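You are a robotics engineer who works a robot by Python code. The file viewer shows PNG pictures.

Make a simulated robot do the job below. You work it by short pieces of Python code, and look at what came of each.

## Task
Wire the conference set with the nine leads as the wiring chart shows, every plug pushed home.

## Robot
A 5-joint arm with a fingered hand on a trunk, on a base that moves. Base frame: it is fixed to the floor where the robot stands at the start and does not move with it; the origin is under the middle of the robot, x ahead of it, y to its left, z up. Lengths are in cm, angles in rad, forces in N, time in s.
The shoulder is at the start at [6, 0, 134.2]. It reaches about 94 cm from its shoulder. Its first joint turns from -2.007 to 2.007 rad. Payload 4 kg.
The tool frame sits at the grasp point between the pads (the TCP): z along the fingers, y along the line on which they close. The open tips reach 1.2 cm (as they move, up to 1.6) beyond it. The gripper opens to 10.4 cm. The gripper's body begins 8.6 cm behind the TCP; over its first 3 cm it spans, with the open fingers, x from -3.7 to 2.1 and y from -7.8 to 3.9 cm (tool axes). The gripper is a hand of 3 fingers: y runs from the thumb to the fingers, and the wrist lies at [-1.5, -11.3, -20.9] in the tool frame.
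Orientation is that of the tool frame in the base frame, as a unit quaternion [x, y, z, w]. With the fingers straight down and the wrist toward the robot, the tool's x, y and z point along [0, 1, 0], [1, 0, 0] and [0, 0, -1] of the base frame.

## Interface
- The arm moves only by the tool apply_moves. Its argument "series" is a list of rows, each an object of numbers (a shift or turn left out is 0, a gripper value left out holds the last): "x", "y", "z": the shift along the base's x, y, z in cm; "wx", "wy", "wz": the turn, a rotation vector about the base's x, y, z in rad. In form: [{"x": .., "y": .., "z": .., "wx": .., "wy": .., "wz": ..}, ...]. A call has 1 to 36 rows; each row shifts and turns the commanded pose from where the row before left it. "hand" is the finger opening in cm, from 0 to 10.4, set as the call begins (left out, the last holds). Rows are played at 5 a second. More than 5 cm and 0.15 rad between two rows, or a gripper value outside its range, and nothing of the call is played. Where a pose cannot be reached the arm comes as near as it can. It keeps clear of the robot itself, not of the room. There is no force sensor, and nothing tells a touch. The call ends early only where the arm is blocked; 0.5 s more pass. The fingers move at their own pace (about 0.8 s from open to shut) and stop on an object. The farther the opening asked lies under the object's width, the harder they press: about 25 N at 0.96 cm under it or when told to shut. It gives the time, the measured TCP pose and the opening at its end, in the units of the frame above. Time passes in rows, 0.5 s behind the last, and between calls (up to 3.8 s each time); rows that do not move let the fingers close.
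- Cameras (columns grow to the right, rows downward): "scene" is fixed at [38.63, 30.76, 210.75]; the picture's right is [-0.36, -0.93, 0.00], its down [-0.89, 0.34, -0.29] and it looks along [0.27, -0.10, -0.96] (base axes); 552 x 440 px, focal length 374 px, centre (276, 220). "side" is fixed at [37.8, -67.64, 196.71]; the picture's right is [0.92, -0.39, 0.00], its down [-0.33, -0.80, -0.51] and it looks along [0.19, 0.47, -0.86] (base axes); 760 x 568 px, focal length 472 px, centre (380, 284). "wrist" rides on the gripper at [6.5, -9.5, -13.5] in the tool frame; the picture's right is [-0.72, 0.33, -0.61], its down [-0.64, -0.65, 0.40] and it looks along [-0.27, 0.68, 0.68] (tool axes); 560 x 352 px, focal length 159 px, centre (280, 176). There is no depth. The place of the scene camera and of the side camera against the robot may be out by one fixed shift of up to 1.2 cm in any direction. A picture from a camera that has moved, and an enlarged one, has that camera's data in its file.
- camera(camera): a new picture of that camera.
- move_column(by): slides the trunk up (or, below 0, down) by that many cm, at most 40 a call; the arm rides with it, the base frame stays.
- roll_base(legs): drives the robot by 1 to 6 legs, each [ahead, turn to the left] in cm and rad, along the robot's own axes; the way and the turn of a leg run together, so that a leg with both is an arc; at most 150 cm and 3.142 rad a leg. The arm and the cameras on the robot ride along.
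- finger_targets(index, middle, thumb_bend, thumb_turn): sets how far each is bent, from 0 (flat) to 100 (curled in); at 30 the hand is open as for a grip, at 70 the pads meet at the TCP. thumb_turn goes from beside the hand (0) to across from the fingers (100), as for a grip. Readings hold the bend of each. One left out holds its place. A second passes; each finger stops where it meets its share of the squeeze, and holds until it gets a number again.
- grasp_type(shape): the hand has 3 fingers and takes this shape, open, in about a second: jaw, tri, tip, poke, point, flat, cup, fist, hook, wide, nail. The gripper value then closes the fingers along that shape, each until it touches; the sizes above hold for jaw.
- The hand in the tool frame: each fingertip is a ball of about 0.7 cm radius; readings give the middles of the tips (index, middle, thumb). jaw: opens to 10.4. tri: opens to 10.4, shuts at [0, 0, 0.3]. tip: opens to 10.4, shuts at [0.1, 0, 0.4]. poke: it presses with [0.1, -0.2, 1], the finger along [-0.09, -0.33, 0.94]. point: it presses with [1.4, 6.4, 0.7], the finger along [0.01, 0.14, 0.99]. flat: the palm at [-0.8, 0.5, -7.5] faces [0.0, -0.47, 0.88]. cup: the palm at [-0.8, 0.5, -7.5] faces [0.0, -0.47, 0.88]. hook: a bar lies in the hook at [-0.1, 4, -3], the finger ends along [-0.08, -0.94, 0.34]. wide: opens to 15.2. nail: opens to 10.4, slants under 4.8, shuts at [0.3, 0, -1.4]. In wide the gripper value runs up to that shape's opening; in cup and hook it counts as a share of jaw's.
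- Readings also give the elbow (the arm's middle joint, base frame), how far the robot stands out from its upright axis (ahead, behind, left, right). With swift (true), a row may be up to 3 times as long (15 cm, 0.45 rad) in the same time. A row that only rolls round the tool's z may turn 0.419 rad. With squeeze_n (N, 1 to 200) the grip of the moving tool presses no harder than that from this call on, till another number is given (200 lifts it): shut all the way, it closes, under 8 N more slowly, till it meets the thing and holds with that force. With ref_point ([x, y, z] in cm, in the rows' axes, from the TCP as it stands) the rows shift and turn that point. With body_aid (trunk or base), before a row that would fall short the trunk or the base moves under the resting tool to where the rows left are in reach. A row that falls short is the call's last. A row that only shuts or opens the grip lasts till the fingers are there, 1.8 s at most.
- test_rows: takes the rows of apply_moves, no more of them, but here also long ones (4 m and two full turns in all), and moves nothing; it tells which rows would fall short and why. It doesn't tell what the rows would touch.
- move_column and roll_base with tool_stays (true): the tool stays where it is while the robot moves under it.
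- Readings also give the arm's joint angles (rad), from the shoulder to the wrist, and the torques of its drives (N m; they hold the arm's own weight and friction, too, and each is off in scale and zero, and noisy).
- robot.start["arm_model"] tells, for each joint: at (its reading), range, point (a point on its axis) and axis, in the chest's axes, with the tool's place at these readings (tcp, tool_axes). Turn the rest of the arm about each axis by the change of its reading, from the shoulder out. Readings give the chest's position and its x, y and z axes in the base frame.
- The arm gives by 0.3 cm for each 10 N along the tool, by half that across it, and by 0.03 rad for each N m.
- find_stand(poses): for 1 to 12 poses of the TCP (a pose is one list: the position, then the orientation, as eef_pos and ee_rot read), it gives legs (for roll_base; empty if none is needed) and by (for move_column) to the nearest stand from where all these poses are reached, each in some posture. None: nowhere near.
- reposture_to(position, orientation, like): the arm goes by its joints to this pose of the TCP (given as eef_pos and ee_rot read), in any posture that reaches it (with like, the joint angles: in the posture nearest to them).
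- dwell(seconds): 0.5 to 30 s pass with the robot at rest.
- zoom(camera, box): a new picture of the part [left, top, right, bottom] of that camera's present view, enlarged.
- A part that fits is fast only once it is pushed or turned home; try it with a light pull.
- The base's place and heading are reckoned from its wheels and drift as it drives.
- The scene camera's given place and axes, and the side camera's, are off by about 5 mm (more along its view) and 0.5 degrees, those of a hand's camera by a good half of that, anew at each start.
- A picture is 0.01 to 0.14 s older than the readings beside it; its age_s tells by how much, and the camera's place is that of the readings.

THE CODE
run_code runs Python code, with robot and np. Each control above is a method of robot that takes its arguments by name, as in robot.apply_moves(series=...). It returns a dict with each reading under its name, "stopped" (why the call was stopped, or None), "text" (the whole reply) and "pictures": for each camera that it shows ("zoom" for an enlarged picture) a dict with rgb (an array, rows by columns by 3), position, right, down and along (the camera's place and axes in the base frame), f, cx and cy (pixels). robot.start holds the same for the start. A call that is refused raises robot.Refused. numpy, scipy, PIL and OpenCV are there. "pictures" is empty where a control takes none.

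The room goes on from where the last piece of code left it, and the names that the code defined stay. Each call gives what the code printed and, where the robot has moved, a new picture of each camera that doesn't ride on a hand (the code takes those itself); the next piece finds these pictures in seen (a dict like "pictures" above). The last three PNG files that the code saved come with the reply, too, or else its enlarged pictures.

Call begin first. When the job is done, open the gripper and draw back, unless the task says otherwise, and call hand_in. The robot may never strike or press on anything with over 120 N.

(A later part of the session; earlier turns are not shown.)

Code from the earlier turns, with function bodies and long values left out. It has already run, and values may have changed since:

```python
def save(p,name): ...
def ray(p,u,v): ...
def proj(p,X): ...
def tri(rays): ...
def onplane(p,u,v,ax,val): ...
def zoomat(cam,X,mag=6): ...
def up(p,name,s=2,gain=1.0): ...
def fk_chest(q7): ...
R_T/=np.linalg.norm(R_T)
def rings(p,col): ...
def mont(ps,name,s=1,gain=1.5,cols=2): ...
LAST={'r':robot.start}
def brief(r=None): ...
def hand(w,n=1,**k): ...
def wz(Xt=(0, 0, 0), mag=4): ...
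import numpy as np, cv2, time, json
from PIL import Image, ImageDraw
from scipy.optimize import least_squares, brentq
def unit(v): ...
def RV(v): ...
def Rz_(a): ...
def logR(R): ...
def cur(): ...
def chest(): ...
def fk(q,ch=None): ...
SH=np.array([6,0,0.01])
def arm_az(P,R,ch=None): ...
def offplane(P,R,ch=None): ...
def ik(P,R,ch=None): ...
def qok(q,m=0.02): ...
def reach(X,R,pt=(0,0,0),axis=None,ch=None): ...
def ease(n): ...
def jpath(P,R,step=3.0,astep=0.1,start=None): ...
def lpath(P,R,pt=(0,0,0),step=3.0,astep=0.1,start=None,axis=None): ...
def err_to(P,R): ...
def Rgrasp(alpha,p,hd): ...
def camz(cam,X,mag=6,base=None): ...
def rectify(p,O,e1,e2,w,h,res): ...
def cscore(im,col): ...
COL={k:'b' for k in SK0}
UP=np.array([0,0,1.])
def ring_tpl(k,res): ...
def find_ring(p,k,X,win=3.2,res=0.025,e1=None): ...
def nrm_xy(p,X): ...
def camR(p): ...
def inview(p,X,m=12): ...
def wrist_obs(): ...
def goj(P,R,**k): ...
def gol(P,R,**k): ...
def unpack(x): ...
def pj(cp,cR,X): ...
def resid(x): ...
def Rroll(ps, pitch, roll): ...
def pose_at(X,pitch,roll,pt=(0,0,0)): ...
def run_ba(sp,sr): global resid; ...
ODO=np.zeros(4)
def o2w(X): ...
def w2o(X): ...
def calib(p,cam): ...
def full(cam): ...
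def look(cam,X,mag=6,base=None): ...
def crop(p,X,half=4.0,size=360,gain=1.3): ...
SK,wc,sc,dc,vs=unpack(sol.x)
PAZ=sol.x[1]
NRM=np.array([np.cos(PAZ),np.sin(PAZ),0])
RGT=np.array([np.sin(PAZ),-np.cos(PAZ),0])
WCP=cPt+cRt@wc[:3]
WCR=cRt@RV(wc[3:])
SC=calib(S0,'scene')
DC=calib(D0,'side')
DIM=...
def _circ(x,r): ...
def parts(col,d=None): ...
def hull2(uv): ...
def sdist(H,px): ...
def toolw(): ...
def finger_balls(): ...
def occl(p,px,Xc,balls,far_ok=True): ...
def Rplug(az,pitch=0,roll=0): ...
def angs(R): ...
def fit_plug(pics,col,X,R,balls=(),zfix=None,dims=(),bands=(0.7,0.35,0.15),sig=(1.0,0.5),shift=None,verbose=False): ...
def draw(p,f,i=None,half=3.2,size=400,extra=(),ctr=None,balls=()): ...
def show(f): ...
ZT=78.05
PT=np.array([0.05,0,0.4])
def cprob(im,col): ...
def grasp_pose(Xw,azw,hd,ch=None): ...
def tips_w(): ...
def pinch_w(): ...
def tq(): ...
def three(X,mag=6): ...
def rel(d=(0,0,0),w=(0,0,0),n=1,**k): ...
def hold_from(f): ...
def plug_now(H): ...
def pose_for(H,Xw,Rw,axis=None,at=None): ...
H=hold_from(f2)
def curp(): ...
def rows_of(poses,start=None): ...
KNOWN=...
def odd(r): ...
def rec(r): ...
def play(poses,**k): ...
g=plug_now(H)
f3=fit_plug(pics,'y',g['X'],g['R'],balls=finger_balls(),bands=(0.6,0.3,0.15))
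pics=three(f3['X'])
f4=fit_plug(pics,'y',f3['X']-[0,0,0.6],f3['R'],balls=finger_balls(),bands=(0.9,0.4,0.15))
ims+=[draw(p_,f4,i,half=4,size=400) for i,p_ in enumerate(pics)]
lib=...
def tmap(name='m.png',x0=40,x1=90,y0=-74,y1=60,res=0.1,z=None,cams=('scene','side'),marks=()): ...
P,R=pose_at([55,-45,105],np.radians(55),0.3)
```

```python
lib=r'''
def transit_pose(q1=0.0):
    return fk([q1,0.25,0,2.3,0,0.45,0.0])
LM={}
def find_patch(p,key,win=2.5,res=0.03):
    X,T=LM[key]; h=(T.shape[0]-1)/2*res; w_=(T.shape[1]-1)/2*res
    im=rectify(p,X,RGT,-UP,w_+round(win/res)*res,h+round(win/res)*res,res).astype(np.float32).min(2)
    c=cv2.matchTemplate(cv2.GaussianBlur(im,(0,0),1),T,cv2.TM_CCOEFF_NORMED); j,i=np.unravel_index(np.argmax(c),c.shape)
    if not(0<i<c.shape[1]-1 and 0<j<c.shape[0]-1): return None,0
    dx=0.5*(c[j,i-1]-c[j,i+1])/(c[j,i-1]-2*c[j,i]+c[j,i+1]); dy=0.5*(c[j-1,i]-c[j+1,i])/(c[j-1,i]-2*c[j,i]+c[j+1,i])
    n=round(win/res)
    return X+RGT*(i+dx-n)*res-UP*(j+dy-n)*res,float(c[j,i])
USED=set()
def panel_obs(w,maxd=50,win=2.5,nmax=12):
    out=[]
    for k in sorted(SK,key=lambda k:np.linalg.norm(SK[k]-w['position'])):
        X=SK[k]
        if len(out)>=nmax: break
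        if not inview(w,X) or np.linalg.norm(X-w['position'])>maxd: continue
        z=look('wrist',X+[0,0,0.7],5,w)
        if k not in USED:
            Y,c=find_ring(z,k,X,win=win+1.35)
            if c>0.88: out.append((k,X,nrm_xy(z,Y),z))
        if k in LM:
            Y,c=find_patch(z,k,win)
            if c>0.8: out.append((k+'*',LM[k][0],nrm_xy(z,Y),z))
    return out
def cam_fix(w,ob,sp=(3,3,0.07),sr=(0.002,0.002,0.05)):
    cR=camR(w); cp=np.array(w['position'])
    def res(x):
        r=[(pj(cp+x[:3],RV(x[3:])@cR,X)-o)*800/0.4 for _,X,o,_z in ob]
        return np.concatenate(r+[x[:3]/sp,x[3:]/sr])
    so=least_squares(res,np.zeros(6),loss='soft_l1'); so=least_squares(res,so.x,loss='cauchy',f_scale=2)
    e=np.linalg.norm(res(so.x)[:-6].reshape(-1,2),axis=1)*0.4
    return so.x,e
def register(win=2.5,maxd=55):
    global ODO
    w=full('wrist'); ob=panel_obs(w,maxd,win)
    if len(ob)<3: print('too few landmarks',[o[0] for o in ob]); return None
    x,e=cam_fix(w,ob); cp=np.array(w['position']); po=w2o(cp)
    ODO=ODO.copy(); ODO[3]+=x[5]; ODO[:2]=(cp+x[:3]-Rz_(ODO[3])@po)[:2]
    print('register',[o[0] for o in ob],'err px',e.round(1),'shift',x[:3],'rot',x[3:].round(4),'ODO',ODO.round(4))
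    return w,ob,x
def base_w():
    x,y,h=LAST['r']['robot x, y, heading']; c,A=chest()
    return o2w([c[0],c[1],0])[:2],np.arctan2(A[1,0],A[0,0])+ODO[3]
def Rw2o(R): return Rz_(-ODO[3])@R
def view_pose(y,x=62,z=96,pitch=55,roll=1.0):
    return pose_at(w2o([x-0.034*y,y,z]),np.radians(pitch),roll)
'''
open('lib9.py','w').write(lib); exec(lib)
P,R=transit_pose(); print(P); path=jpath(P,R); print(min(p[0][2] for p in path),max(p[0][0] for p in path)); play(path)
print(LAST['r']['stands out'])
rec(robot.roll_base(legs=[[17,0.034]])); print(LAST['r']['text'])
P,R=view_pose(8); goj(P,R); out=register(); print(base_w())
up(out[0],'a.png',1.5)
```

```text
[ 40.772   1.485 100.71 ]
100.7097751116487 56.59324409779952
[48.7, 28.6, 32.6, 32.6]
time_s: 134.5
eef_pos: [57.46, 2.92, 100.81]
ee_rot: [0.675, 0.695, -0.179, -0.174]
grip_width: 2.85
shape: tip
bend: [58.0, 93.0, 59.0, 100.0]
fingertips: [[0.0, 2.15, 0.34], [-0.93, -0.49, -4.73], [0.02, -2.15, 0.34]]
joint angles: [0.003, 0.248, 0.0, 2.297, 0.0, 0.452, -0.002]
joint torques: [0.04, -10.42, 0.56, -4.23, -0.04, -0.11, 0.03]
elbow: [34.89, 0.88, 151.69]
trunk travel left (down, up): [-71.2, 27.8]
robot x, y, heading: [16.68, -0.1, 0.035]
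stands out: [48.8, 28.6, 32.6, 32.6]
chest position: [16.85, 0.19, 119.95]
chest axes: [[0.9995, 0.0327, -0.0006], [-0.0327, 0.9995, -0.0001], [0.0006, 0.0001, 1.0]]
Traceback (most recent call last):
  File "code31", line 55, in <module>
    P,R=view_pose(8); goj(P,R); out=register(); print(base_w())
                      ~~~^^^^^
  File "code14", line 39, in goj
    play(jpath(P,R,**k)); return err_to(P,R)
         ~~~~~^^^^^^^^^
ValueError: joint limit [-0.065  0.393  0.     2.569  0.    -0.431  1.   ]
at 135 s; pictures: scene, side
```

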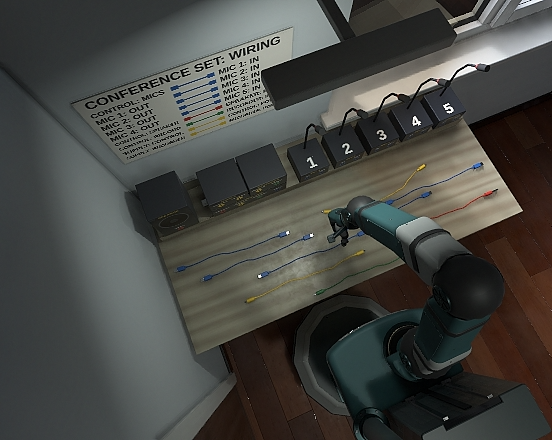

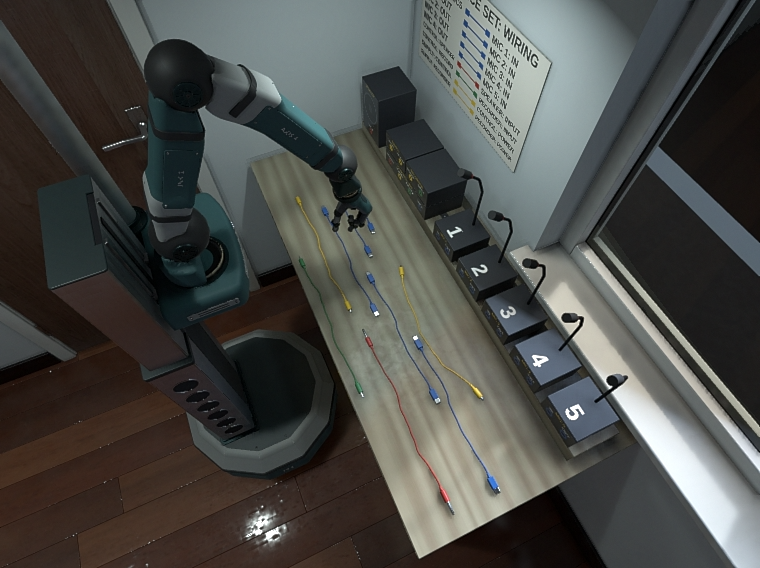

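```python
def view_pose(y,x=68,z=94,pitch=55,roll=1.0):
    return pose_at(w2o([x-0.034*y,y,z]),np.radians(pitch),roll)
def learn_labels(w,ob,x,maxd=42):
    cR=RV(x[3:])@camR(w); cp=np.array(w['position'])+x[:3]; ims=[]
    for k,X,o,z in ob:
        if k.endswith('*') or np.linalg.norm(X-cp)>maxd: continue
        q=dict(z); q.update(position=cp,right=cR[:,0],down=cR[:,1],along=cR[:,2])
        hw=(0.81 if k.endswith('i') else 1.2) if k[0]=='m' else 1.5
        Xl=X+[0,0,1.62]
        qual=abs(unit(X-cp)@NRM)/np.linalg.norm(X-cp)
        if qual>LQ.get(k,0):
            im=rectify(q,Xl,RGT,-UP,hw,0.54,0.03); LM[k]=(Xl,cv2.GaussianBlur(im.astype(np.float32).min(2),(0,0),1)); LQ[k]=qual
LQ={}
for y in (30,10,-15,-40):
    P,R=view_pose(y); gol(P,R); w=full('wrist'); ob=[o for o in panel_obs(w) if not o[0].endswith('*')]
    x,e=cam_fix(w,ob); print([o[0] for o in ob],e.round(2),x.round(4)); learn_labels(w,ob,x)
out=register(); print(base_w())
mont([np.repeat(LM[k][1][...,None],3,2) for k in LM],'a.png',1.5,1,7); print(list(LM))
```

```text
['s_ctl', 's_rec', 'r_pow', 'c_spk', 'c_pow', 'r_in', 'c_rec', 'spk_in'] [ 0.05  0.17  0.11  0.06  0.01  0.07 32.94  0.08] [-0.006  0.287 -0.013  0.001  0.     0.001]
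['r_in', 'r_pow', 's_rec', 'c_mic', 'c_rec', 'm1i', 's_ctl', 'c_pow'] [0.07 0.12 0.02 0.11 0.03 0.06 0.09 0.02] [ 0.068  0.138  0.076  0.001 -0.002  0.004]
['m2i', 'm1o', 'm2o', 'm1i', 'm3i', 'm3o', 'm4i', 'm4o'] [0.04 0.06 0.04 0.06 0.01 0.01 0.02 0.03] [ 0.23   0.318 -0.085  0.001  0.001  0.003]
['m3o', 'm4i', 'm3i', 'm4o', 'm5i'] [0.13 0.03 0.04 0.08 0.1 ] [ 0.14   0.33  -0.089  0.001  0.001  0.002]
register ['m3o', 'm3o*', 'm4i', 'm4i*', 'm3i', 'm3i*', 'm4o', 'm4o*', 'm5i', 'm5i*', 'm5o'] err px [ 0.2  0.   0.   0.1  0.1  0.1  0.1  0.   0.1  0.  76. ] shift [ 0.141  0.33  -0.085] rot [0.001 0.001 0.002] ODO [0.061 0.176 0.    0.002]
(array([16.731,  0.294]), np.float64(0.03457088681372923))
['s_ctl', 's_rec', 'r_pow', 'c_spk', 'c_pow', 'r_in', 'c_rec', 'spk_in', 'c_mic', 'm1i', 'm2i', 'm1o', 'm2o', 'm3i', 'm3o', 'm4i', 'm4o', 'm5i']
at 143 s; pictures: scene, side, a.png
```

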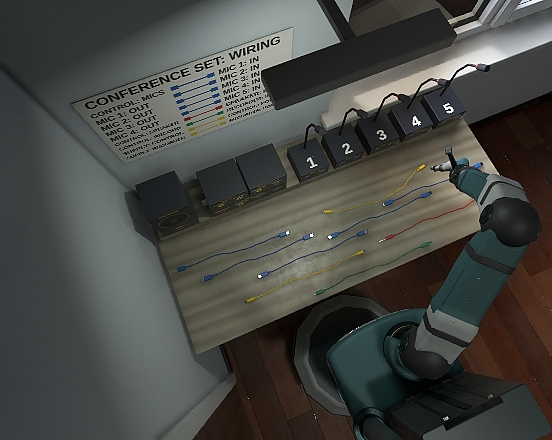

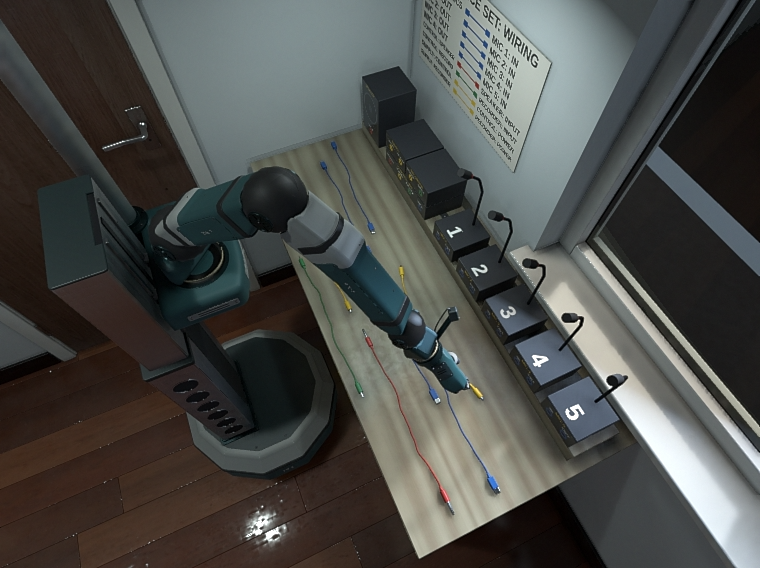

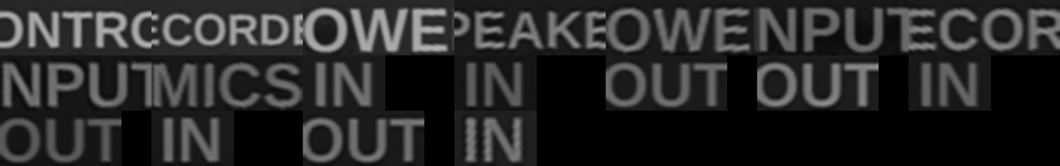

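```python
lib=r'''
def locate(col,xy,azd,cams=('scene','side'),roll=0.0,flat=True,name=None):
    d=DIM[col]; R=Rplug(np.radians(azd),0,roll); z=ZT+(d['H'] if abs(np.sin(roll))<0.7 else d['W'])/2
    X=np.array([xy[0],xy[1],z])+R[:,0]*1.25
    pics=[look(c,X) for c in cams]
    f=fit_plug(pics,col,X,R,zfix=z if flat else None,bands=(0.9,0.4,0.15)); show(f); f['pics']=pics
    return f
def lever():
    c,A=chest(); P,R=cur(); return np.linalg.norm((P-(c+A@SH))[:2])/100
def touch_down(fmin=1.6,step=0.09,nmax=12,back=True):
    t0=np.mean([tq()[1]]+[rel()['joint torques'][1] for _ in range(1)]); L=lever(); log=[]
    for i in range(nmax):
        rel([0,0,-step]); F=(tq()[1]-t0)/L; log.append((round(pinch_w()[2]-ZT,2),round(F,1)))
        if F>fmin:
            rel(); F2=(tq()[1]-t0)/L
            if F2>fmin*0.7: break
    else: print('no touch')
    print('touch',log)
    if back: rel([0,0,min(0.2,0.055*(F+F2)/2)])
    return pinch_w()[2]
def settle(P,R,n=2,tol=0.08):
    for _ in range(n):
        e,w_=err_to(P,R)
        if np.linalg.norm(e)<tol and np.linalg.norm(w_)<0.006: break
        play([(P,R)])
    return err_to(P,R)
def hover(f,hd,s=1.5,h=3.0,high=9.0,gap=1.5):
    a=f['R'][:,0]; az=np.arctan2(a[1],a[0]); Xp=f['X']-a*s; Xp[2]=ZT+0.77
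    P,R,p=grasp_pose(Xp+[0,0,h],az,hd); q=ik(P,R); print('p',np.degrees(p).round(1),'q',q)
    assert qok(q)
    hand(f['d']['W']+gap)
    Pc,Rc=cur()
    if np.linalg.norm((P-Pc)[:2])>3 or np.linalg.norm(logR(R@Rc.T))>0.3:
        if Pc[2]<P[2]+high-h-1: gol(Pc+[0,0,P[2]+high-h-Pc[2]],Rc)
        path=mpath(P+[0,0,high-h],R); play(path)
    gol(P,R); settle(P,R,1)
    w=full('wrist'); pics=[look('wrist',f['X'],5,w)]
    g=fit_plug(pics,f['col'],f['X'],f['R'],balls=finger_balls(),bands=(0.5,0.2),sig=(0.3,0.03),zfix=f['X'][2],shift=[0.01]); show(g); g['pics']=pics
    return g
def mpath(P,R,step=3.0,astep=0.11):
    """TCP on a straight line, wrist pitch and roll joints interpolated"""
    Pa,Ra=curp(); qa=ik(Pa,Ra); qb=ik(P,R); pa=qa[[1,3,5]].sum()-np.pi/2; pb=qb[[1,3,5]].sum()-np.pi/2
    n=max(2,int(np.ceil(max(np.linalg.norm(P-Pa)/step,(abs(pb-pa)+abs(qb[6]-qa[6])+abs(qb[0]-qa[0]))/astep))))
    while True:
        out=[pose_at(Pa+(P-Pa)*t,pa+(pb-pa)*t,qa[6]+(qb[6]-qa[6])*t) for t in ease(n)]
        if all(np.linalg.norm([r['x'],r['y'],r['z']])<4.8 and np.linalg.norm([r['wx'],r['wy'],r['wz']])<0.145 for r in rows_of(out)): break
        n=int(n*1.2)+1
    for o in out:
        q=ik(*o)
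        if not qok(q,0.005): raise ValueError('joint limit %s'%q)
    return out
def grab(f,hd,s=1.5,force=8):
    a=f['R'][:,0]; az=np.arctan2(a[1],a[0]); Xp=f['X']-a*s; Xp[2]=ZT+1.15
    P,R,p=grasp_pose(Xp,az,hd); gol(P,R,step=0.8); print('err',settle(P,R,1)[0])
    z=touch_down()
    hand(0,squeeze_n=force); rel(n=2); brief()
    return p
def measure(g=None,H=None,bands=(0.5,0.25,0.13),name='a.png',sig=(0.5,0.3),cams=('wrist','scene','side'),extra=(),half=3.5):
    g=g or plug_now(H); w=full('wrist')
    pics=[look(c,g['X'],5 if c=='wrist' else 6,w if c=='wrist' else None) for c in cams]
    f=fit_plug(pics,g['col'],g['X'],g['R'],balls=hand_balls(),bands=bands,sig=sig,shift=[0.08 if c=='wrist' else 0.01 for c in cams]); show(f); f['pics']=pics; f['w']=w
    if name: mont([draw(p_,f,i,half=half,size=400,extra=extra) for i,p_ in enumerate(pics)],name,1,1.1,3)
    return f
def hand_balls():
    P,R=toolw(); B=finger_balls()
    for c,r in (((0.6,-2.6,-6.5),2.1),((0,-2,-9),2.6),((-0.9,2,-7.5),2.4),((-0.9,0,-10),3.0),((-1.5,-3,-12.5),3.4),((-1.5,-6,-15),3.7),((-1.5,-9,-18),4),((-1.5,-11.3,-21),4.8),((6.5,-10,-14),2.0),((-0.9,2.2,-4.0),1.2),((-0.9,0.5,-4.2),1.1),((-0.9,-0.2,-5.8),0.8)):
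        B.append((P+R@np.array(c),r))
    return B
def cur_p(hd):
    P,R=toolw(); l=-hd*R[:,1]; a=unit(np.cross(l,UP)); return np.arctan2(-R[2,2],R[:,2]@a),np.arctan2(a[1],a[0])
def flat_pose(Xw,p,hd,pt=None):
    """pose with level pinch line and tool pitch p, pinch point at Xw; returns P,R,world azimuth of the plug"""
    pt=PT if pt is None else pt; X=w2o(Xw); c,A=chest(); S=c+A@SH; ps=np.arctan2(X[1]-S[1],X[0]-S[0])
    phi=np.arctan2(R_T[1],R_T[2]*np.cos(p))
    for _ in range(40):
        az=ps+hd*phi; R=Rgrasp(az,p,hd); P=X-R@pt; ps=arm_az(P,R)
    return P,R,az+ODO[3]
def pivot(p1,hd,to=None,force=3,dz=0.0,dstep=2.5):
    p0,az0=cur_p(hd); Pc,Rc=curp(); X0=o2w(Pc+Rc@PT); X1=X0.copy() if to is None else np.array([to[0],to[1],X0[2]]); X1[2]+=dz
    n=max(2,int(np.ceil(max(abs(np.degrees(p1-p0))/dstep,np.linalg.norm(X1-X0)/0.8))))
    path=[flat_pose(X0+(X1-X0)*t,p0+(p1-p0)*t,hd)[:2] for t in np.arange(1,n+1)/n]
    for o in path: assert qok(ik(*o),0.01)
    hand(0,squeeze_n=force); play(path); print('pivot',np.degrees([p0,az0]),np.degrees(cur_p(hd)),pinch_w()); brief()
'''
open('lib10.py','w').write(lib); exec(lib)
f=locate('y',(72.3,-2.1),73)
g=hover(f,1); p=grab(g,1,force=6)
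f1=measure(g,name='a.png')
pivot(np.radians(47),1)
g=dict(f1); az=cur_p(1)[1]; g['R']=Rplug(az); g['X']=pinch_w()+g['R'][:,0]*1.5-[0,0,0.15]
f2=measure(g,name='b.png'); print(tips_w(),tq())
```

```text
y X [72.578 -0.902 78.687] az/pitch/roll deg [73.3 -0.2  0. ] sd [0.011 0.011 0.022 0.01  0.014 0.005] rms [0.1  0.09] n [1048, 1346]
p 81.9 q [ 0.14   0.923  0.     2.093  0.    -0.534  0.232]
y X [72.645 -0.797 78.688] az/pitch/roll deg [73.  -0.7  0. ] sd [0.019 0.016 0.029 0.009 0.013 0.01 ] rms [0.07] n [4310]
err [-0.102  0.055 -0.202]
touch [(np.float64(1.1), np.float64(1.1)), (np.float64(1.11), np.float64(-0.3)), (np.float64(1.01), np.float64(0.6)), (np.float64(0.81), np.float64(0.5)), (np.float64(0.8), np.float64(0.3)), (np.float64(0.81), np.float64(1.0)), (np.float64(0.78), np.float64(4.0))]
t 155.6 pos [72.19, -2.81, 79.25] w 0.46 bend [67.0, 97.0, 66.0, 100.0] tips [[0.23, 0.98, 0.49], [-0.89, -0.42, -5.29], [-0.01, -1.33, 0.38]] stop None
y X [72.486 -0.83  78.587] az/pitch/roll deg [75.9 -3.9  0.1] sd [0.026 0.019 0.076 0.01  0.036 0.013] rms [-1.    0.1   0.21] n [0, 341, 313]
pivot [81.626 72.673] [46.733 39.731] [72.296 -2.232 78.973]
t 159.6 pos [71.99, -2.77, 79.23] w 0.15 bend [65.0, 97.0, 68.0, 100.0] tips [[0.09, 1.04, 0.49], [-0.91, -0.3, -5.29], [0.12, -1.34, 0.38]] stop None
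y X [73.378 -1.107 78.874] az/pitch/roll deg [46.7  6.   0.1] sd [0.013 0.013 0.034 0.01  0.026 0.011] rms [-1.    0.19  0.17] n [0, 538, 515]
[[73.031 -2.974 78.935]
 [68.568 -4.941 82.458]
 [71.469 -1.178 79.036]] [ -0.89 -13.08   0.14   0.08  -0.09]
at 160 s; pictures: scene, side, a.png, b.png
```

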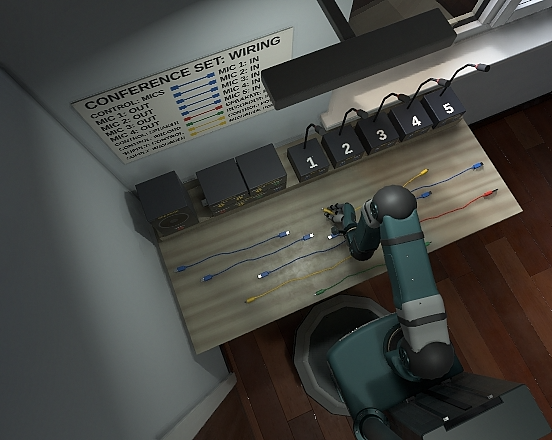

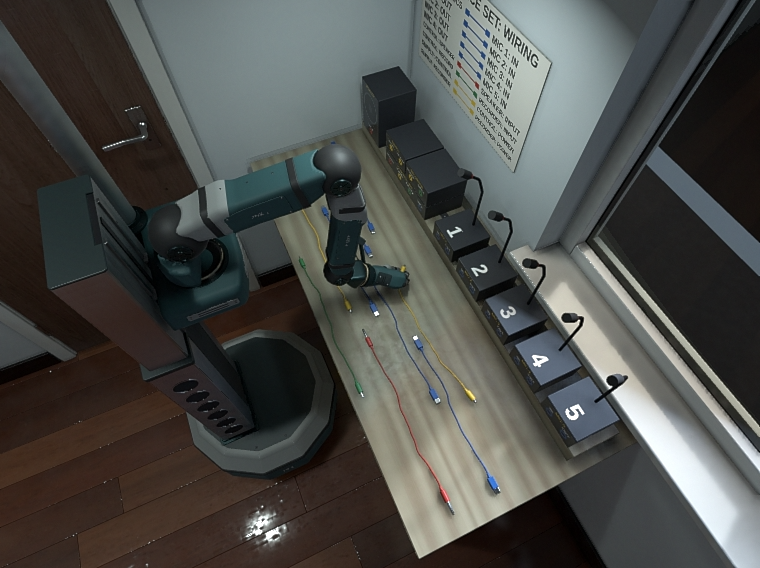

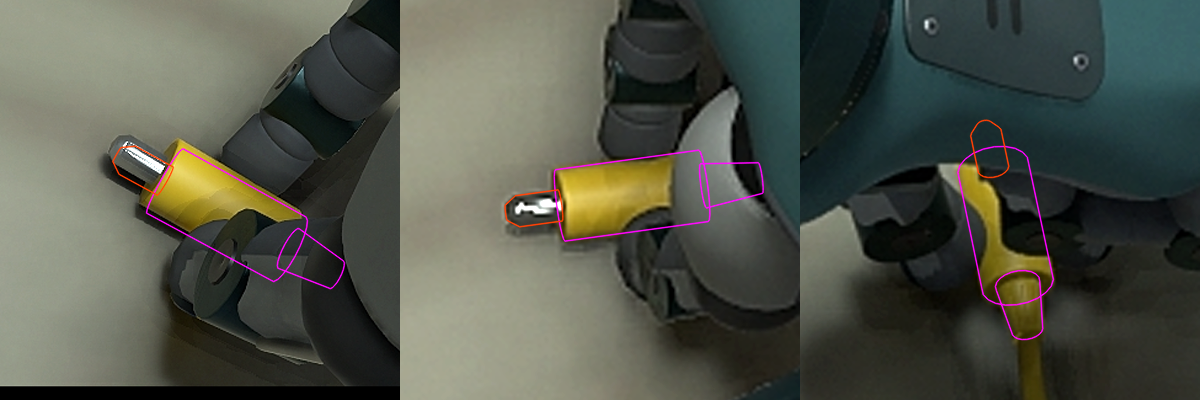

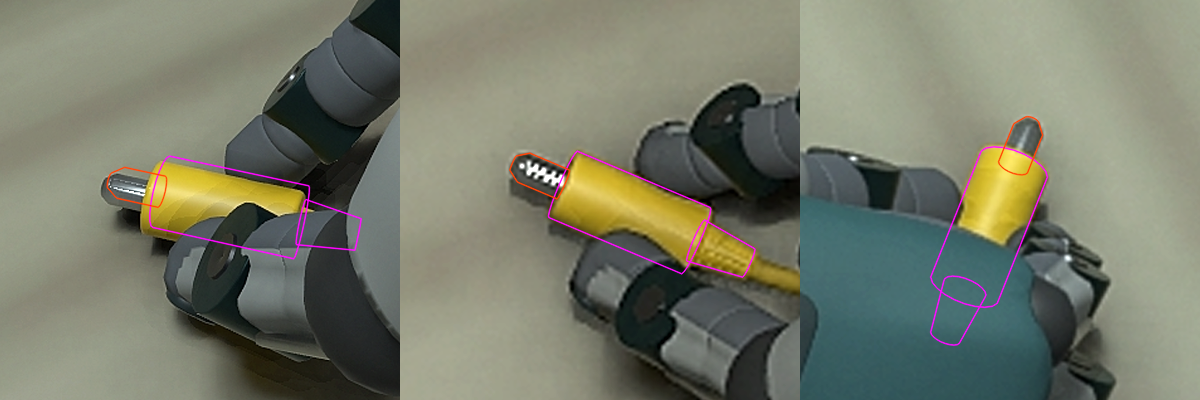

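```python
lib=r'''
def occl(p,px,Xc,balls,far_ok=True):
    d=np.array(p['along'])+np.outer((px[:,0]-p['cx'])/p['f'],p['right'])+np.outer((px[:,1]-p['cy'])/p['f'],p['down'])
    d/=np.linalg.norm(d,axis=1)[:,None]; m=np.zeros(len(px),bool); D=np.linalg.norm(Xc-p['position'])
    for c,r in balls:
        v=c-p['position']
        if np.linalg.norm(v)>D+0.7 or np.linalg.norm(v)<r+1: continue
        m|=((v@v)-(d@v)**2<r*r)&(d@v>0)
    return m
def hold_from(f):
    P,R=toolw(); X=f['X']
    if 'pics' in f and f['pics'][0]['cam']=='wrist' and f['n'][0]>0:
        w=f['pics'][0]; Rt=camR(w)@WCR.T; Pt=w['position']-Rt@WCP
        return dict(X=Rt.T@(X+f['sh'][0,1:]-Pt),R=Rt.T@f['R'],col=f['col'],d=f['d'])
    return dict(X=R.T@(X-P),R=R.T@f['R'],col=f['col'],d=f['d'])
def hinfo(H):
    a=H['R'][:,0]; print('in hand: X',H['X'],'p',np.degrees(np.arctan2(abs(a[0]),a[2])).round(1),'skew',np.degrees(np.arcsin(a[1])).round(1),'roll',np.degrees(np.arcsin(H['R'][1,2])).round(1))
'''
open('lib11.py','w').write(lib); exec(lib)
f2=measure(f2,name=None); hinfo(hold_from(f2)); print(f2['sh'][0])
hand(0,squeeze_n=25); rel(n=3); brief()
f2=measure(f2,name=None); hinfo(hold_from(f2)); print(f2['sh'][0])
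H=hold_from(f2)
rel([0,0,6],n=4); f3=measure(H=H,name='a.png'); hinfo(hold_from(f3)); print(f3['sh'][0])
rec(robot.dwell(seconds=10)); f3=measure(H=H,name=None); hinfo(hold_from(f3)); brief()
```

```text
y X [73.388 -1.108 78.85 ] az/pitch/roll deg [46.2  4.8  0.1] sd [0.012 0.012 0.03  0.01  0.019 0.01 ] rms [0.11 0.13 0.2 ] n [1934, 523, 548]
in hand: X [ 1.224 -0.281  1.715] p 51.8 skew -6.5 roll 0.7
[ 0.015 -0.001  0.163 -0.032]
t 161.1 pos [72.0, -2.97, 79.22] w 0.14 bend [67.0, 100.0, 67.0, 100.0] tips [[0.08, 0.8, 0.51], [-0.87, -0.27, -5.85], [0.1, -1.18, 0.3]] stop None
y X [73.464 -1.167 78.821] az/pitch/roll deg [43.7  4.4  0.3] sd [0.013 0.012 0.029 0.01  0.02  0.01 ] rms [0.11 0.15 0.1 ] n [2140, 476, 480]
in hand: X [ 1.205 -0.29   1.643] p 51.2 skew -4.1 roll 0.6
[-0.075 -0.002  0.104 -0.04 ]
y X [73.428 -1.147 84.749] az/pitch/roll deg [44.6  6.3  0.3] sd [0.012 0.012 0.029 0.01  0.02  0.011] rms [0.11 0.14 0.11] n [1866, 494, 447]
in hand: X [ 1.163 -0.358  1.639] p 53.3 skew -4.9 roll 0.7
[-0.167  0.076  0.062  0.007]
y X [73.458 -1.125 84.61 ] az/pitch/roll deg [44.   5.9  0.4] sd [0.012 0.012 0.029 0.01  0.02  0.01 ] rms [0.11 0.13 0.11] n [1850, 499, 435]
in hand: X [ 1.092 -0.339  1.761] p 52.8 skew -4.3 roll 0.7
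t 172.4 pos [72.16, -2.81, 85.15] w 0.27 bend [67.0, 100.0, 67.0, 100.0] tips [[0.08, 0.8, 0.51], [-0.75, -0.21, -5.76], [0.02, -1.27, 0.26]] stop None
at 172 s; pictures: scene, side, a.png
```

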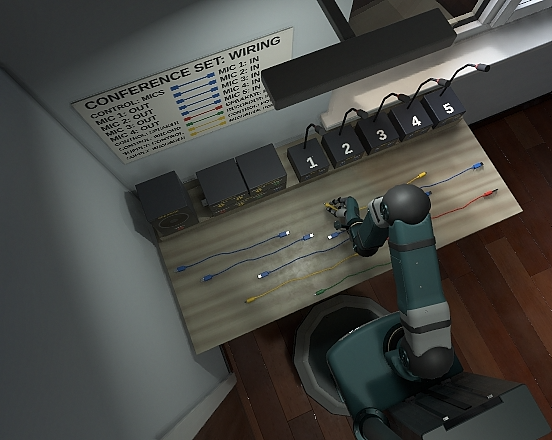

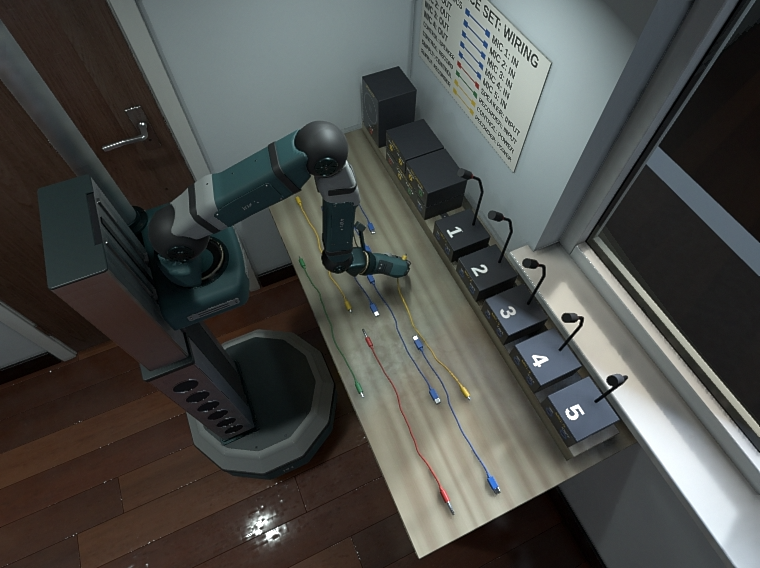

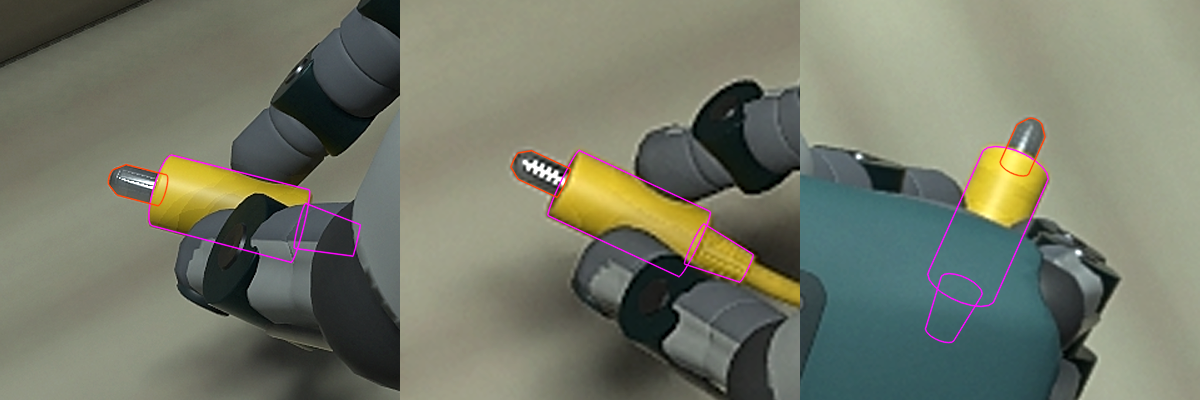

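```python
a=wz((0.5,0,1),6); rec(robot.dwell(seconds=20)); b=wz((0.5,0,1),6); brief()
f3=measure(H=H,name=None); hinfo(hold_from(f3))
d=(np.abs(a['rgb'].astype(int)-b['rgb'].astype(int))*3).clip(0,255)
mont([a,b,d],'a.png',0.9,1.2,3)
```

```text
t 192.4 pos [72.16, -2.81, 85.15] w 0.17 bend [67.0, 100.0, 68.0, 100.0] tips [[0.18, 0.88, 0.5], [-0.75, -0.21, -5.76], [0.21, -1.19, 0.29]] stop None
y X [73.554 -1.15  84.639] az/pitch/roll deg [44.5  6.5  0.3] sd [0.013 0.012 0.029 0.01  0.02  0.011] rms [0.12 0.13 0.13] n [1731, 478, 419]
in hand: X [ 1.154 -0.262  1.777] p 53.4 skew -4.7 roll 0.8
at 192 s; pictures: scene, side, a.png
```

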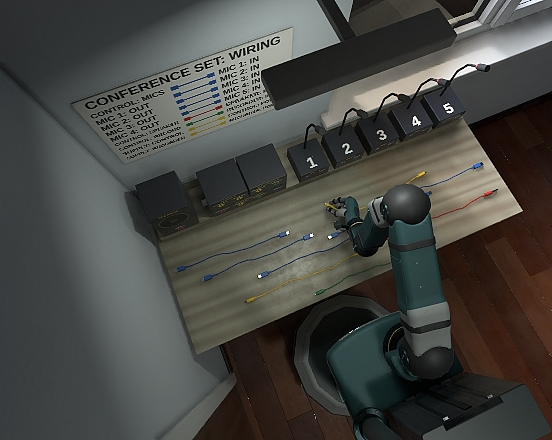

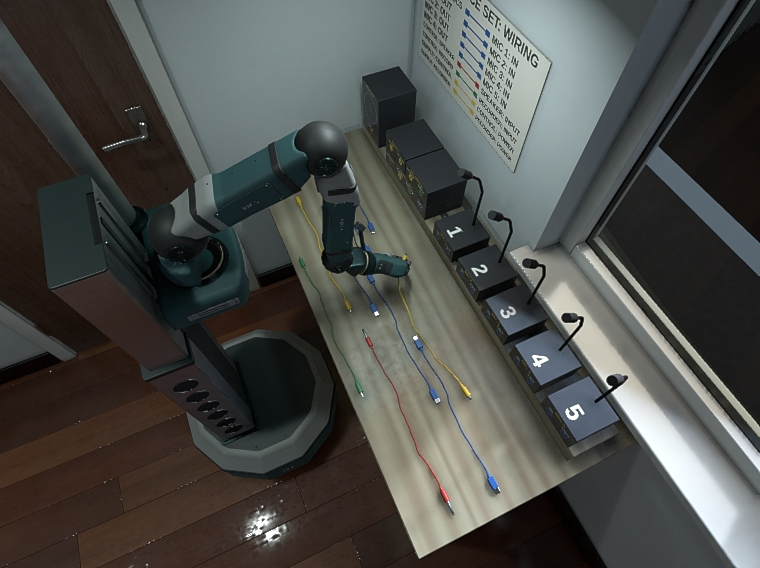

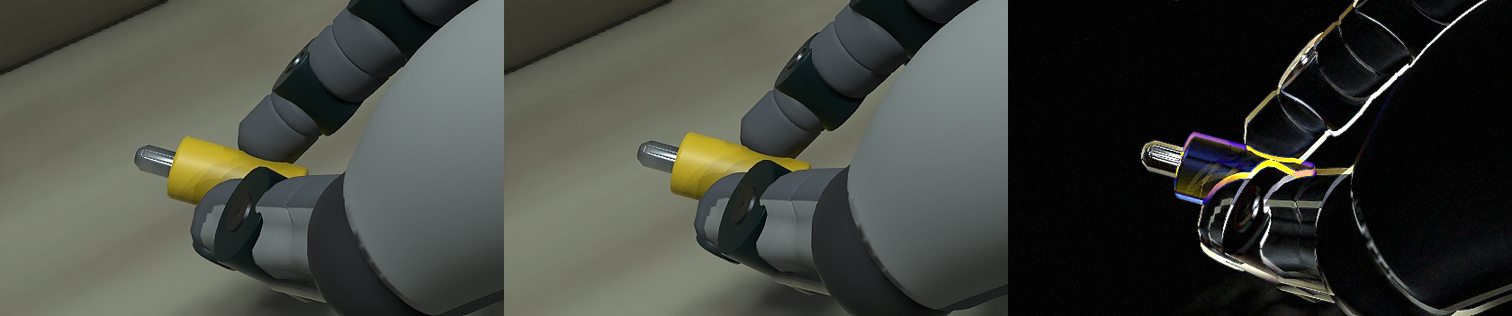

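```python
def carry(pts,p,hd,step=2.5):
    Pc,Rc=curp(); X0=o2w(Pc+Rc@PT); p0=cur_p(hd)[0]; pts=[X0]+[np.array(a,float) for a in pts]
    L=np.r_[0,np.cumsum([np.linalg.norm(b-a) for a,b in zip(pts[:-1],pts[1:])])]
    n=max(2,int(np.ceil(max(L[-1]/step,abs(p-p0)/0.08))))
    path=[flat_pose([np.interp(t*L[-1],L,[a[i] for a in pts]) for i in range(3)],p0+(p-p0)*t,hd)[:2] for t in ease(n)]
    for o in path: assert qok(ik(*o),0.01),ik(*o)
    play(path); return err_to(*path[-1])
def release(w=None,upz=4):
    hand(w or 2.9); rel([0,0,upz],n=3)
H=hold_from(f3)
print(carry([[76,6,81.5],[76.5,25,81],[76,49,80.5]],np.radians(52),1)); 
print(carry([[76,49,79.1]],np.radians(52),1)); print(tq())
release(); rel([-4,-3,5],n=3)
tmap('a.png',cams=('scene',))
```

```text
(array([ 0.178,  0.026, -0.066]), array([-0.001, -0.   ,  0.   ]))
(array([ 0.108,  0.046, -0.006]), array([-0.001, -0.   , -0.   ]))
[  0.2  -20.78  -4.52  -0.6    0.  ]
at 202 s; pictures: scene, side, a.png
```

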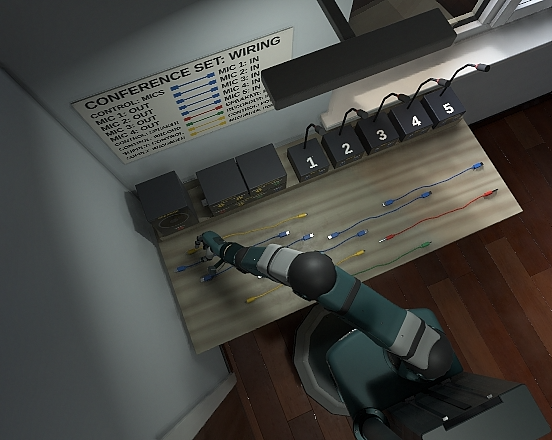

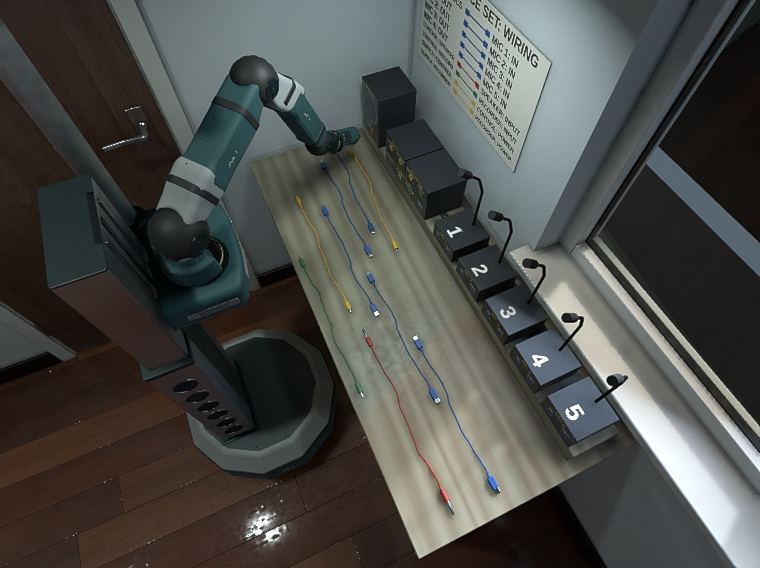

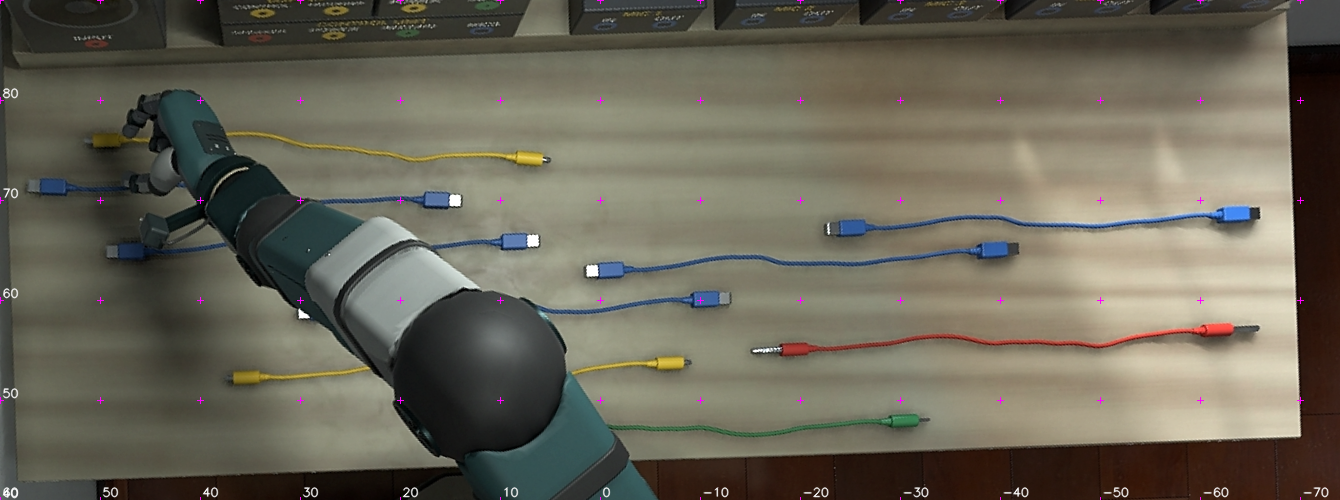

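```python
lib=r'''
LFT=-RGT
def uv2w(u,v): return (NRM*u+LFT*v)[:2]
def w2uv(X): X=np.asarray(X,float)[:2]; return np.array([X@NRM[:2],X@LFT[:2]])
def wrap(a): return (a+np.pi)%(2*np.pi)-np.pi
def base_uv():
    c,h=base_w(); return w2uv(c),wrap(h-PAZ)
def shoulder_uv():
    c,A=chest(); return w2uv(o2w(c+A@SH))
def fold():
    P,R=transit_pose(); Pc,Rc=cur()
    if Pc[2]<93: gol(Pc+[0,0,93-Pc[2]],Rc)
    play(mpath(P,R))
def roll(a=0,t=0):
    r=rec(robot.roll_base(legs=[[float(a),float(t)]]))
    if r['stopped']: raise RuntimeError(r['stopped'])
def turn_to(h):
    d=wrap(h-base_uv()[1])
    if abs(d)>0.008: roll(0,d)
def drive_to(u,v,h=0.0,ut=15.5):
    fold(); (u0,v0),h0=base_uv()
    if u0>ut+1.5 and abs(h0)<0.9: roll((ut-u0)/np.cos(h0))
    (u0,v0),h0=base_uv(); d=(u-ut)/np.cos(h) if u>ut else 0; u1=u-d*np.cos(h); v1=v-d*np.sin(h)
    if abs(v1-v0)>0.5:
        for frac in ((0.6,1.0) if abs(v1-v0)>50 else (1.0,)):
            (u0,v0),h0=base_uv(); hd_=np.arctan2(v1-v0,u1-u0); sg=1
            if hd_>0: hd_-=np.pi; sg=-1
            if abs(v1-v0)<8: hd_=-np.pi/2
            turn_to(hd_); roll(frac*(v1-v0)/np.sin(base_uv()[1]))
    turn_to(h)
    print('base',base_uv())
def advance_to(u):
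    (u0,v0),h0=base_uv()
    if abs(u-u0)>0.4: roll((u-u0)/np.cos(h0))
    print('base',base_uv(),'shoulder',shoulder_uv())
def wview(name='a.png',s=1.6):
    w=full('wrist'); im=Image.fromarray(np.clip(np.asarray(w['rgb'])*1.3,0,255).astype(np.uint8)).resize((int(560*s),int(352*s)),Image.BICUBIC); d=ImageDraw.Draw(im)
    for k,X in SK.items():
        if inview(w,X,0): u,v=proj(w,X)*s; d.ellipse([u-2,v-2,u+2,v+2],outline='red')
    im.save(name)
'''
open('lib12.py','w').write(lib); exec(lib)
print({k:w2uv(X).round(2).tolist() for k,X in SK.items()})
drive_to(15.5,-110,0.0)
P,R=view_pose(-62,x=66,z=97,roll=1.2); print(ik(P,R)); play(mpath(P,R)); wview()
```

```text
{'spk_in': [84.85, 46.52], 'c_spk': [84.85, 31.01], 'c_pow': [84.85, 24.0], 'c_rec': [84.85, 17.0], 'c_mic': [84.85, 10.0], 's_ctl': [84.85, 30.61], 's_rec': [84.85, 24.01], 'r_pow': [84.85, 16.99], 'r_in': [84.85, 10.39], 'm1i': [84.85, -1.71], 'm1o': [84.85, -7.32], 'm2i': [84.85, -15.72], 'm2o': [84.85, -21.32], 'm3i': [84.85, -29.72], 'm3o': [84.85, -35.33], 'm4i': [84.85, -43.73], 'm4o': [84.85, -49.33], 'm5i': [84.85, -57.73], 'm5o': [84.85, -63.33]}
base (array([  15.766, -109.352]), np.float64(-0.028067747951944))
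[-0.764  0.735  0.     1.774  0.     0.022  1.2  ]
at 228 s; pictures: scene, side, a.png
```

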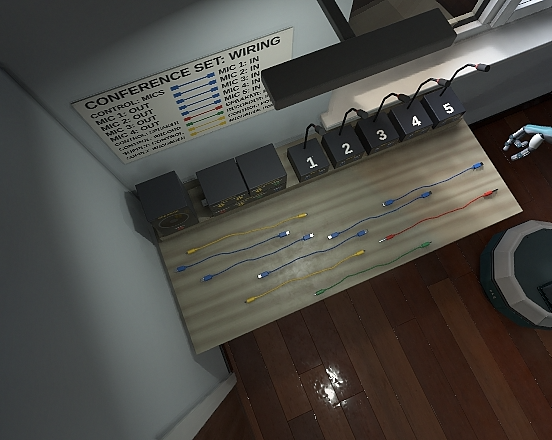

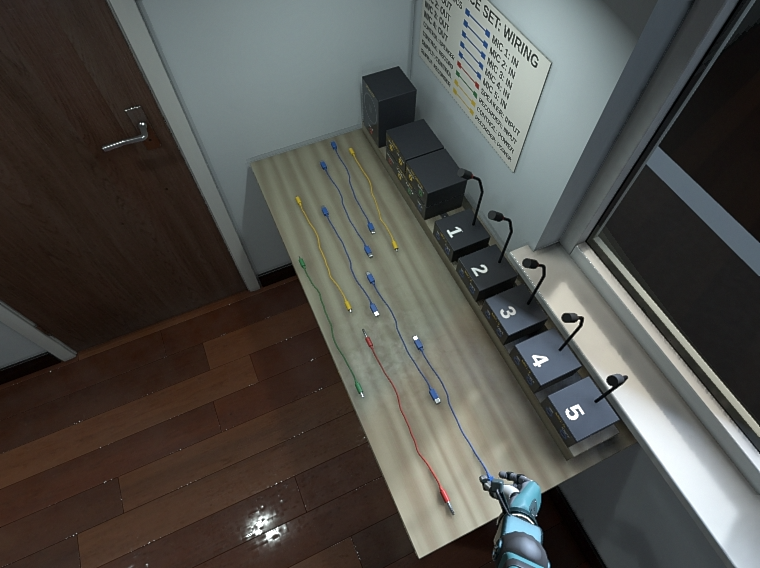

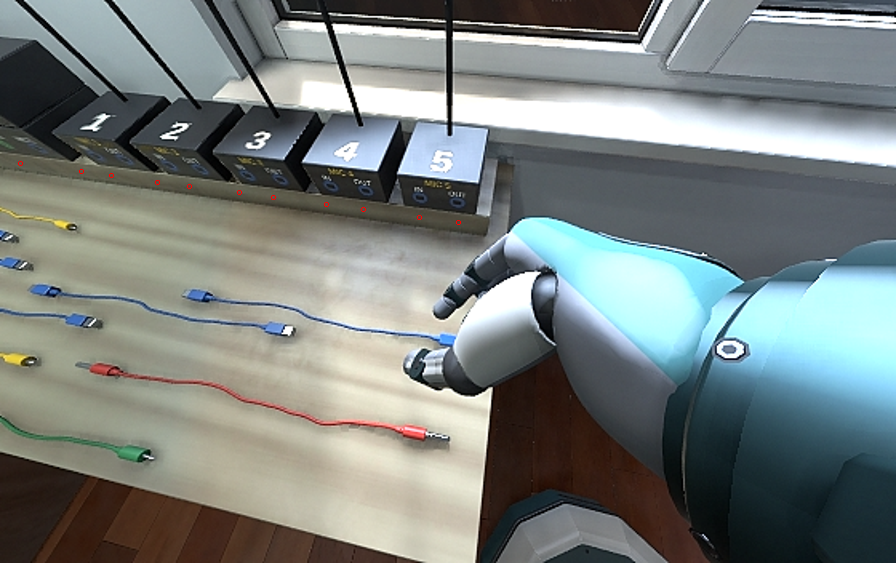

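```python
DG={}
for i,(ki,ko) in enumerate([('m1i','m1o'),('m2i','m2o'),('m3i','m3o'),('m4i','m4o'),('m5i','m5o')]):
    X=(SK[ki]+SK[ko])/2+NRM*3.2; X[2]=89.35
    a=rectify(look('scene',X),X,RGT,-NRM,3,3,0.1); b=rectify(look('side',X),X,RGT,-NRM,3,3,0.1)
    DG[i+1]=(X,b.astype(np.float32).min(2),a)
    c=cv2.phaseCorrelate(a.astype(np.float32).min(2),b.astype(np.float32).min(2)); print(c)
lib=r'''
def coarse(win=11):
    global ODO
    w=full('wrist'); A=[];B=[]
    for i,(X,T,_) in DG.items():
        if not inview(w,X,-20) or np.linalg.norm(X-w['position'])>62: continue
        z=look('wrist',X,2.5,w); im=rectify(z,X,RGT,-NRM,3+win,3+win,0.1).astype(np.float32).min(2)
        c=cv2.matchTemplate(cv2.GaussianBlur(im,(0,0),1.2),cv2.GaussianBlur(T,(0,0),1.8),cv2.TM_CCOEFF_NORMED); j,k=np.unravel_index(np.argmax(c),c.shape)
        Y=X+RGT*(k*0.1-win)-NRM*(j*0.1-win)
        if c[j,k]>0.72: A.append(Y[:2]);B.append(X[:2])
        print(i,round(float(c[j,k]),2),(X-Y)[:2].round(1),end='; ')
    A=np.array(A);B=np.array(B); D=B-A; med=np.median(D,0); ok=np.linalg.norm(D-med,axis=1)<2.5; A=A[ok];B=B[ok]
    if len(A)==0: raise RuntimeError('no digits')
    a=A-A.mean(0); b=B-B.mean(0); th=np.arctan2((a[:,0]*b[:,1]-a[:,1]*b[:,0]).sum(),(a*b).sum()) if len(A)>1 else 0.0
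    Q=Rz_(th)[:2,:2]; t=B.mean(0)-Q@A.mean(0); ODO=ODO.copy(); ODO[:2]=Q@ODO[:2]+t; ODO[3]+=th; print('coarse',round(th,3))
def find_ring(p,k,X,win=3.2,res=0.025,e1=None):
    e1=RGT if e1 is None else e1
    im=rectify(p,X,e1,-UP,win,win,res); s=cscore(im,COL[k])/(cv2.GaussianBlur(im.astype(np.float32).mean(2),(0,0),30)+20)
    s=(np.clip(s,0,None)+np.random.rand(*s.shape)*0.03).astype(np.float32); T=ring_tpl(k,res)
    c=cv2.matchTemplate(s,T,cv2.TM_CCOEFF_NORMED); j,i=np.unravel_index(np.argmax(c),c.shape)
    if not(0<i<c.shape[1]-1 and 0<j<c.shape[0]-1): return None,0
    dx=0.5*(c[j,i-1]-c[j,i+1])/(c[j,i-1]-2*c[j,i]+c[j,i+1]); dy=0.5*(c[j-1,i]-c[j+1,i])/(c[j-1,i]-2*c[j,i]+c[j+1,i])
    n=T.shape[0]//2
    return np.asarray(X)+e1*((i+dx+n)*res-win)-UP*((j+dy+n)*res-win),float(c[j,i])
'''
open('lib13.py','w').write(lib); exec(lib)
coarse(); register(); print(base_uv(),shoulder_uv()); wview('a.png',1.2)
```

```text
((0.9187559749710985, -0.0003301060665492628), 0.9976704949513078)
((0.9612786293276443, 0.20409494224574942), 0.9537955243140459)
((0.9045121083838836, 0.1042654961841798), 0.9137854231521487)
((0.8825291261660766, 0.17304707710870204), 0.8744273241609335)
((0.8970188272764652, 0.13678624453574884), 0.9354465627111495)
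2 0.99 [-3.6 -0.6]; 3 0.97 [-3.5 -0.7]; 4 0.95 [-3.5 -0.7]; 5 0.98 [-3.4 -0.9]; coarse 0.004
register ['m5o', 'm5i', 'm5i*', 'm4o', 'm4o*', 'm4i', 'm4i*', 'm3o', 'm3o*', 'm3i', 'm3i*'] err px [0.1 0.2 0.2 0.1 0.3 0.2 0.2 0.2 0.2 0.2 0.2] shift [-0.216 -0.15   0.048] rot [-0.    -0.001 -0.001] ODO [-3.748 -1.081  0.     0.006]
(array([  12.335, -110.41 ]), np.float64(-0.024535956436445794)) [  18.333 -110.557]
at 228 s; pictures: a.png
```

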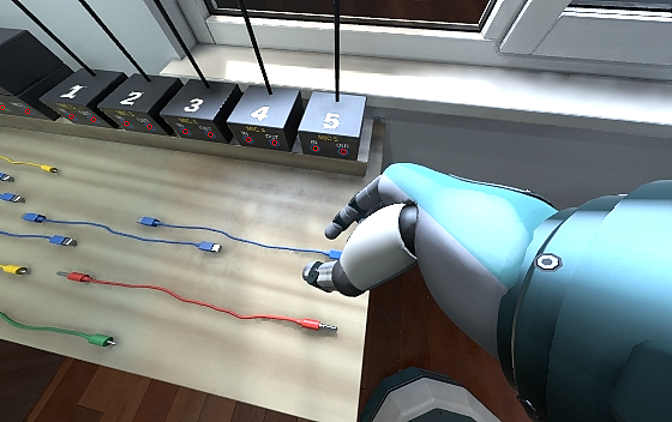

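```python
P,R=view_pose(-75,x=60,z=97,roll=0.8); play(mpath(P,R))
f=locate('b',(68.6,-63.7),-88)
g=hover(f,-1); p=grab(g,-1,force=6)
f1=measure(g,name='a.png'); hinfo(hold_from(f1))
```

```text
b X [ 68.597 -64.418  78.672] az/pitch/roll deg [-87.9  -0.5   0.8] sd [0.011 0.012 0.022 0.017 0.014 0.005] rms [0.16 0.13] n [975, 2808]
p 128.8 q [-0.721  1.17   0.     1.637  0.    -0.564  0.928]
b X [ 68.551 -64.102  78.674] az/pitch/roll deg [-86.2   0.1   0.5] sd [0.049 0.022 0.03  0.03  0.016 0.018] rms [0.17] n [1303]
err [-0.055  0.076  0.061]
touch [(np.float64(0.92), np.float64(0.2)), (np.float64(0.88), np.float64(1.1)), (np.float64(0.87), np.float64(1.3)), (np.float64(0.84), np.float64(3.7))]
t 239.9 pos [71.95, -62.31, 79.19] w 1.16 bend [67.0, 96.0, 64.0, 100.0] tips [[0.13, 0.98, 0.4], [-0.85, -0.24, -5.3], [0.15, -1.62, 0.34]] stop None
b X [ 68.516 -64.381  78.752] az/pitch/roll deg [-87.5   2.1   1.5] sd [0.018 0.013 0.037 0.031 0.028 0.01 ] rms [0.08 0.14 0.16] n [1276, 501, 1165]
in hand: X [-1.392 -0.195 -0.279] p 128.6 skew -1.3 roll -1.4
at 240 s; pictures: scene, side, a.png
```

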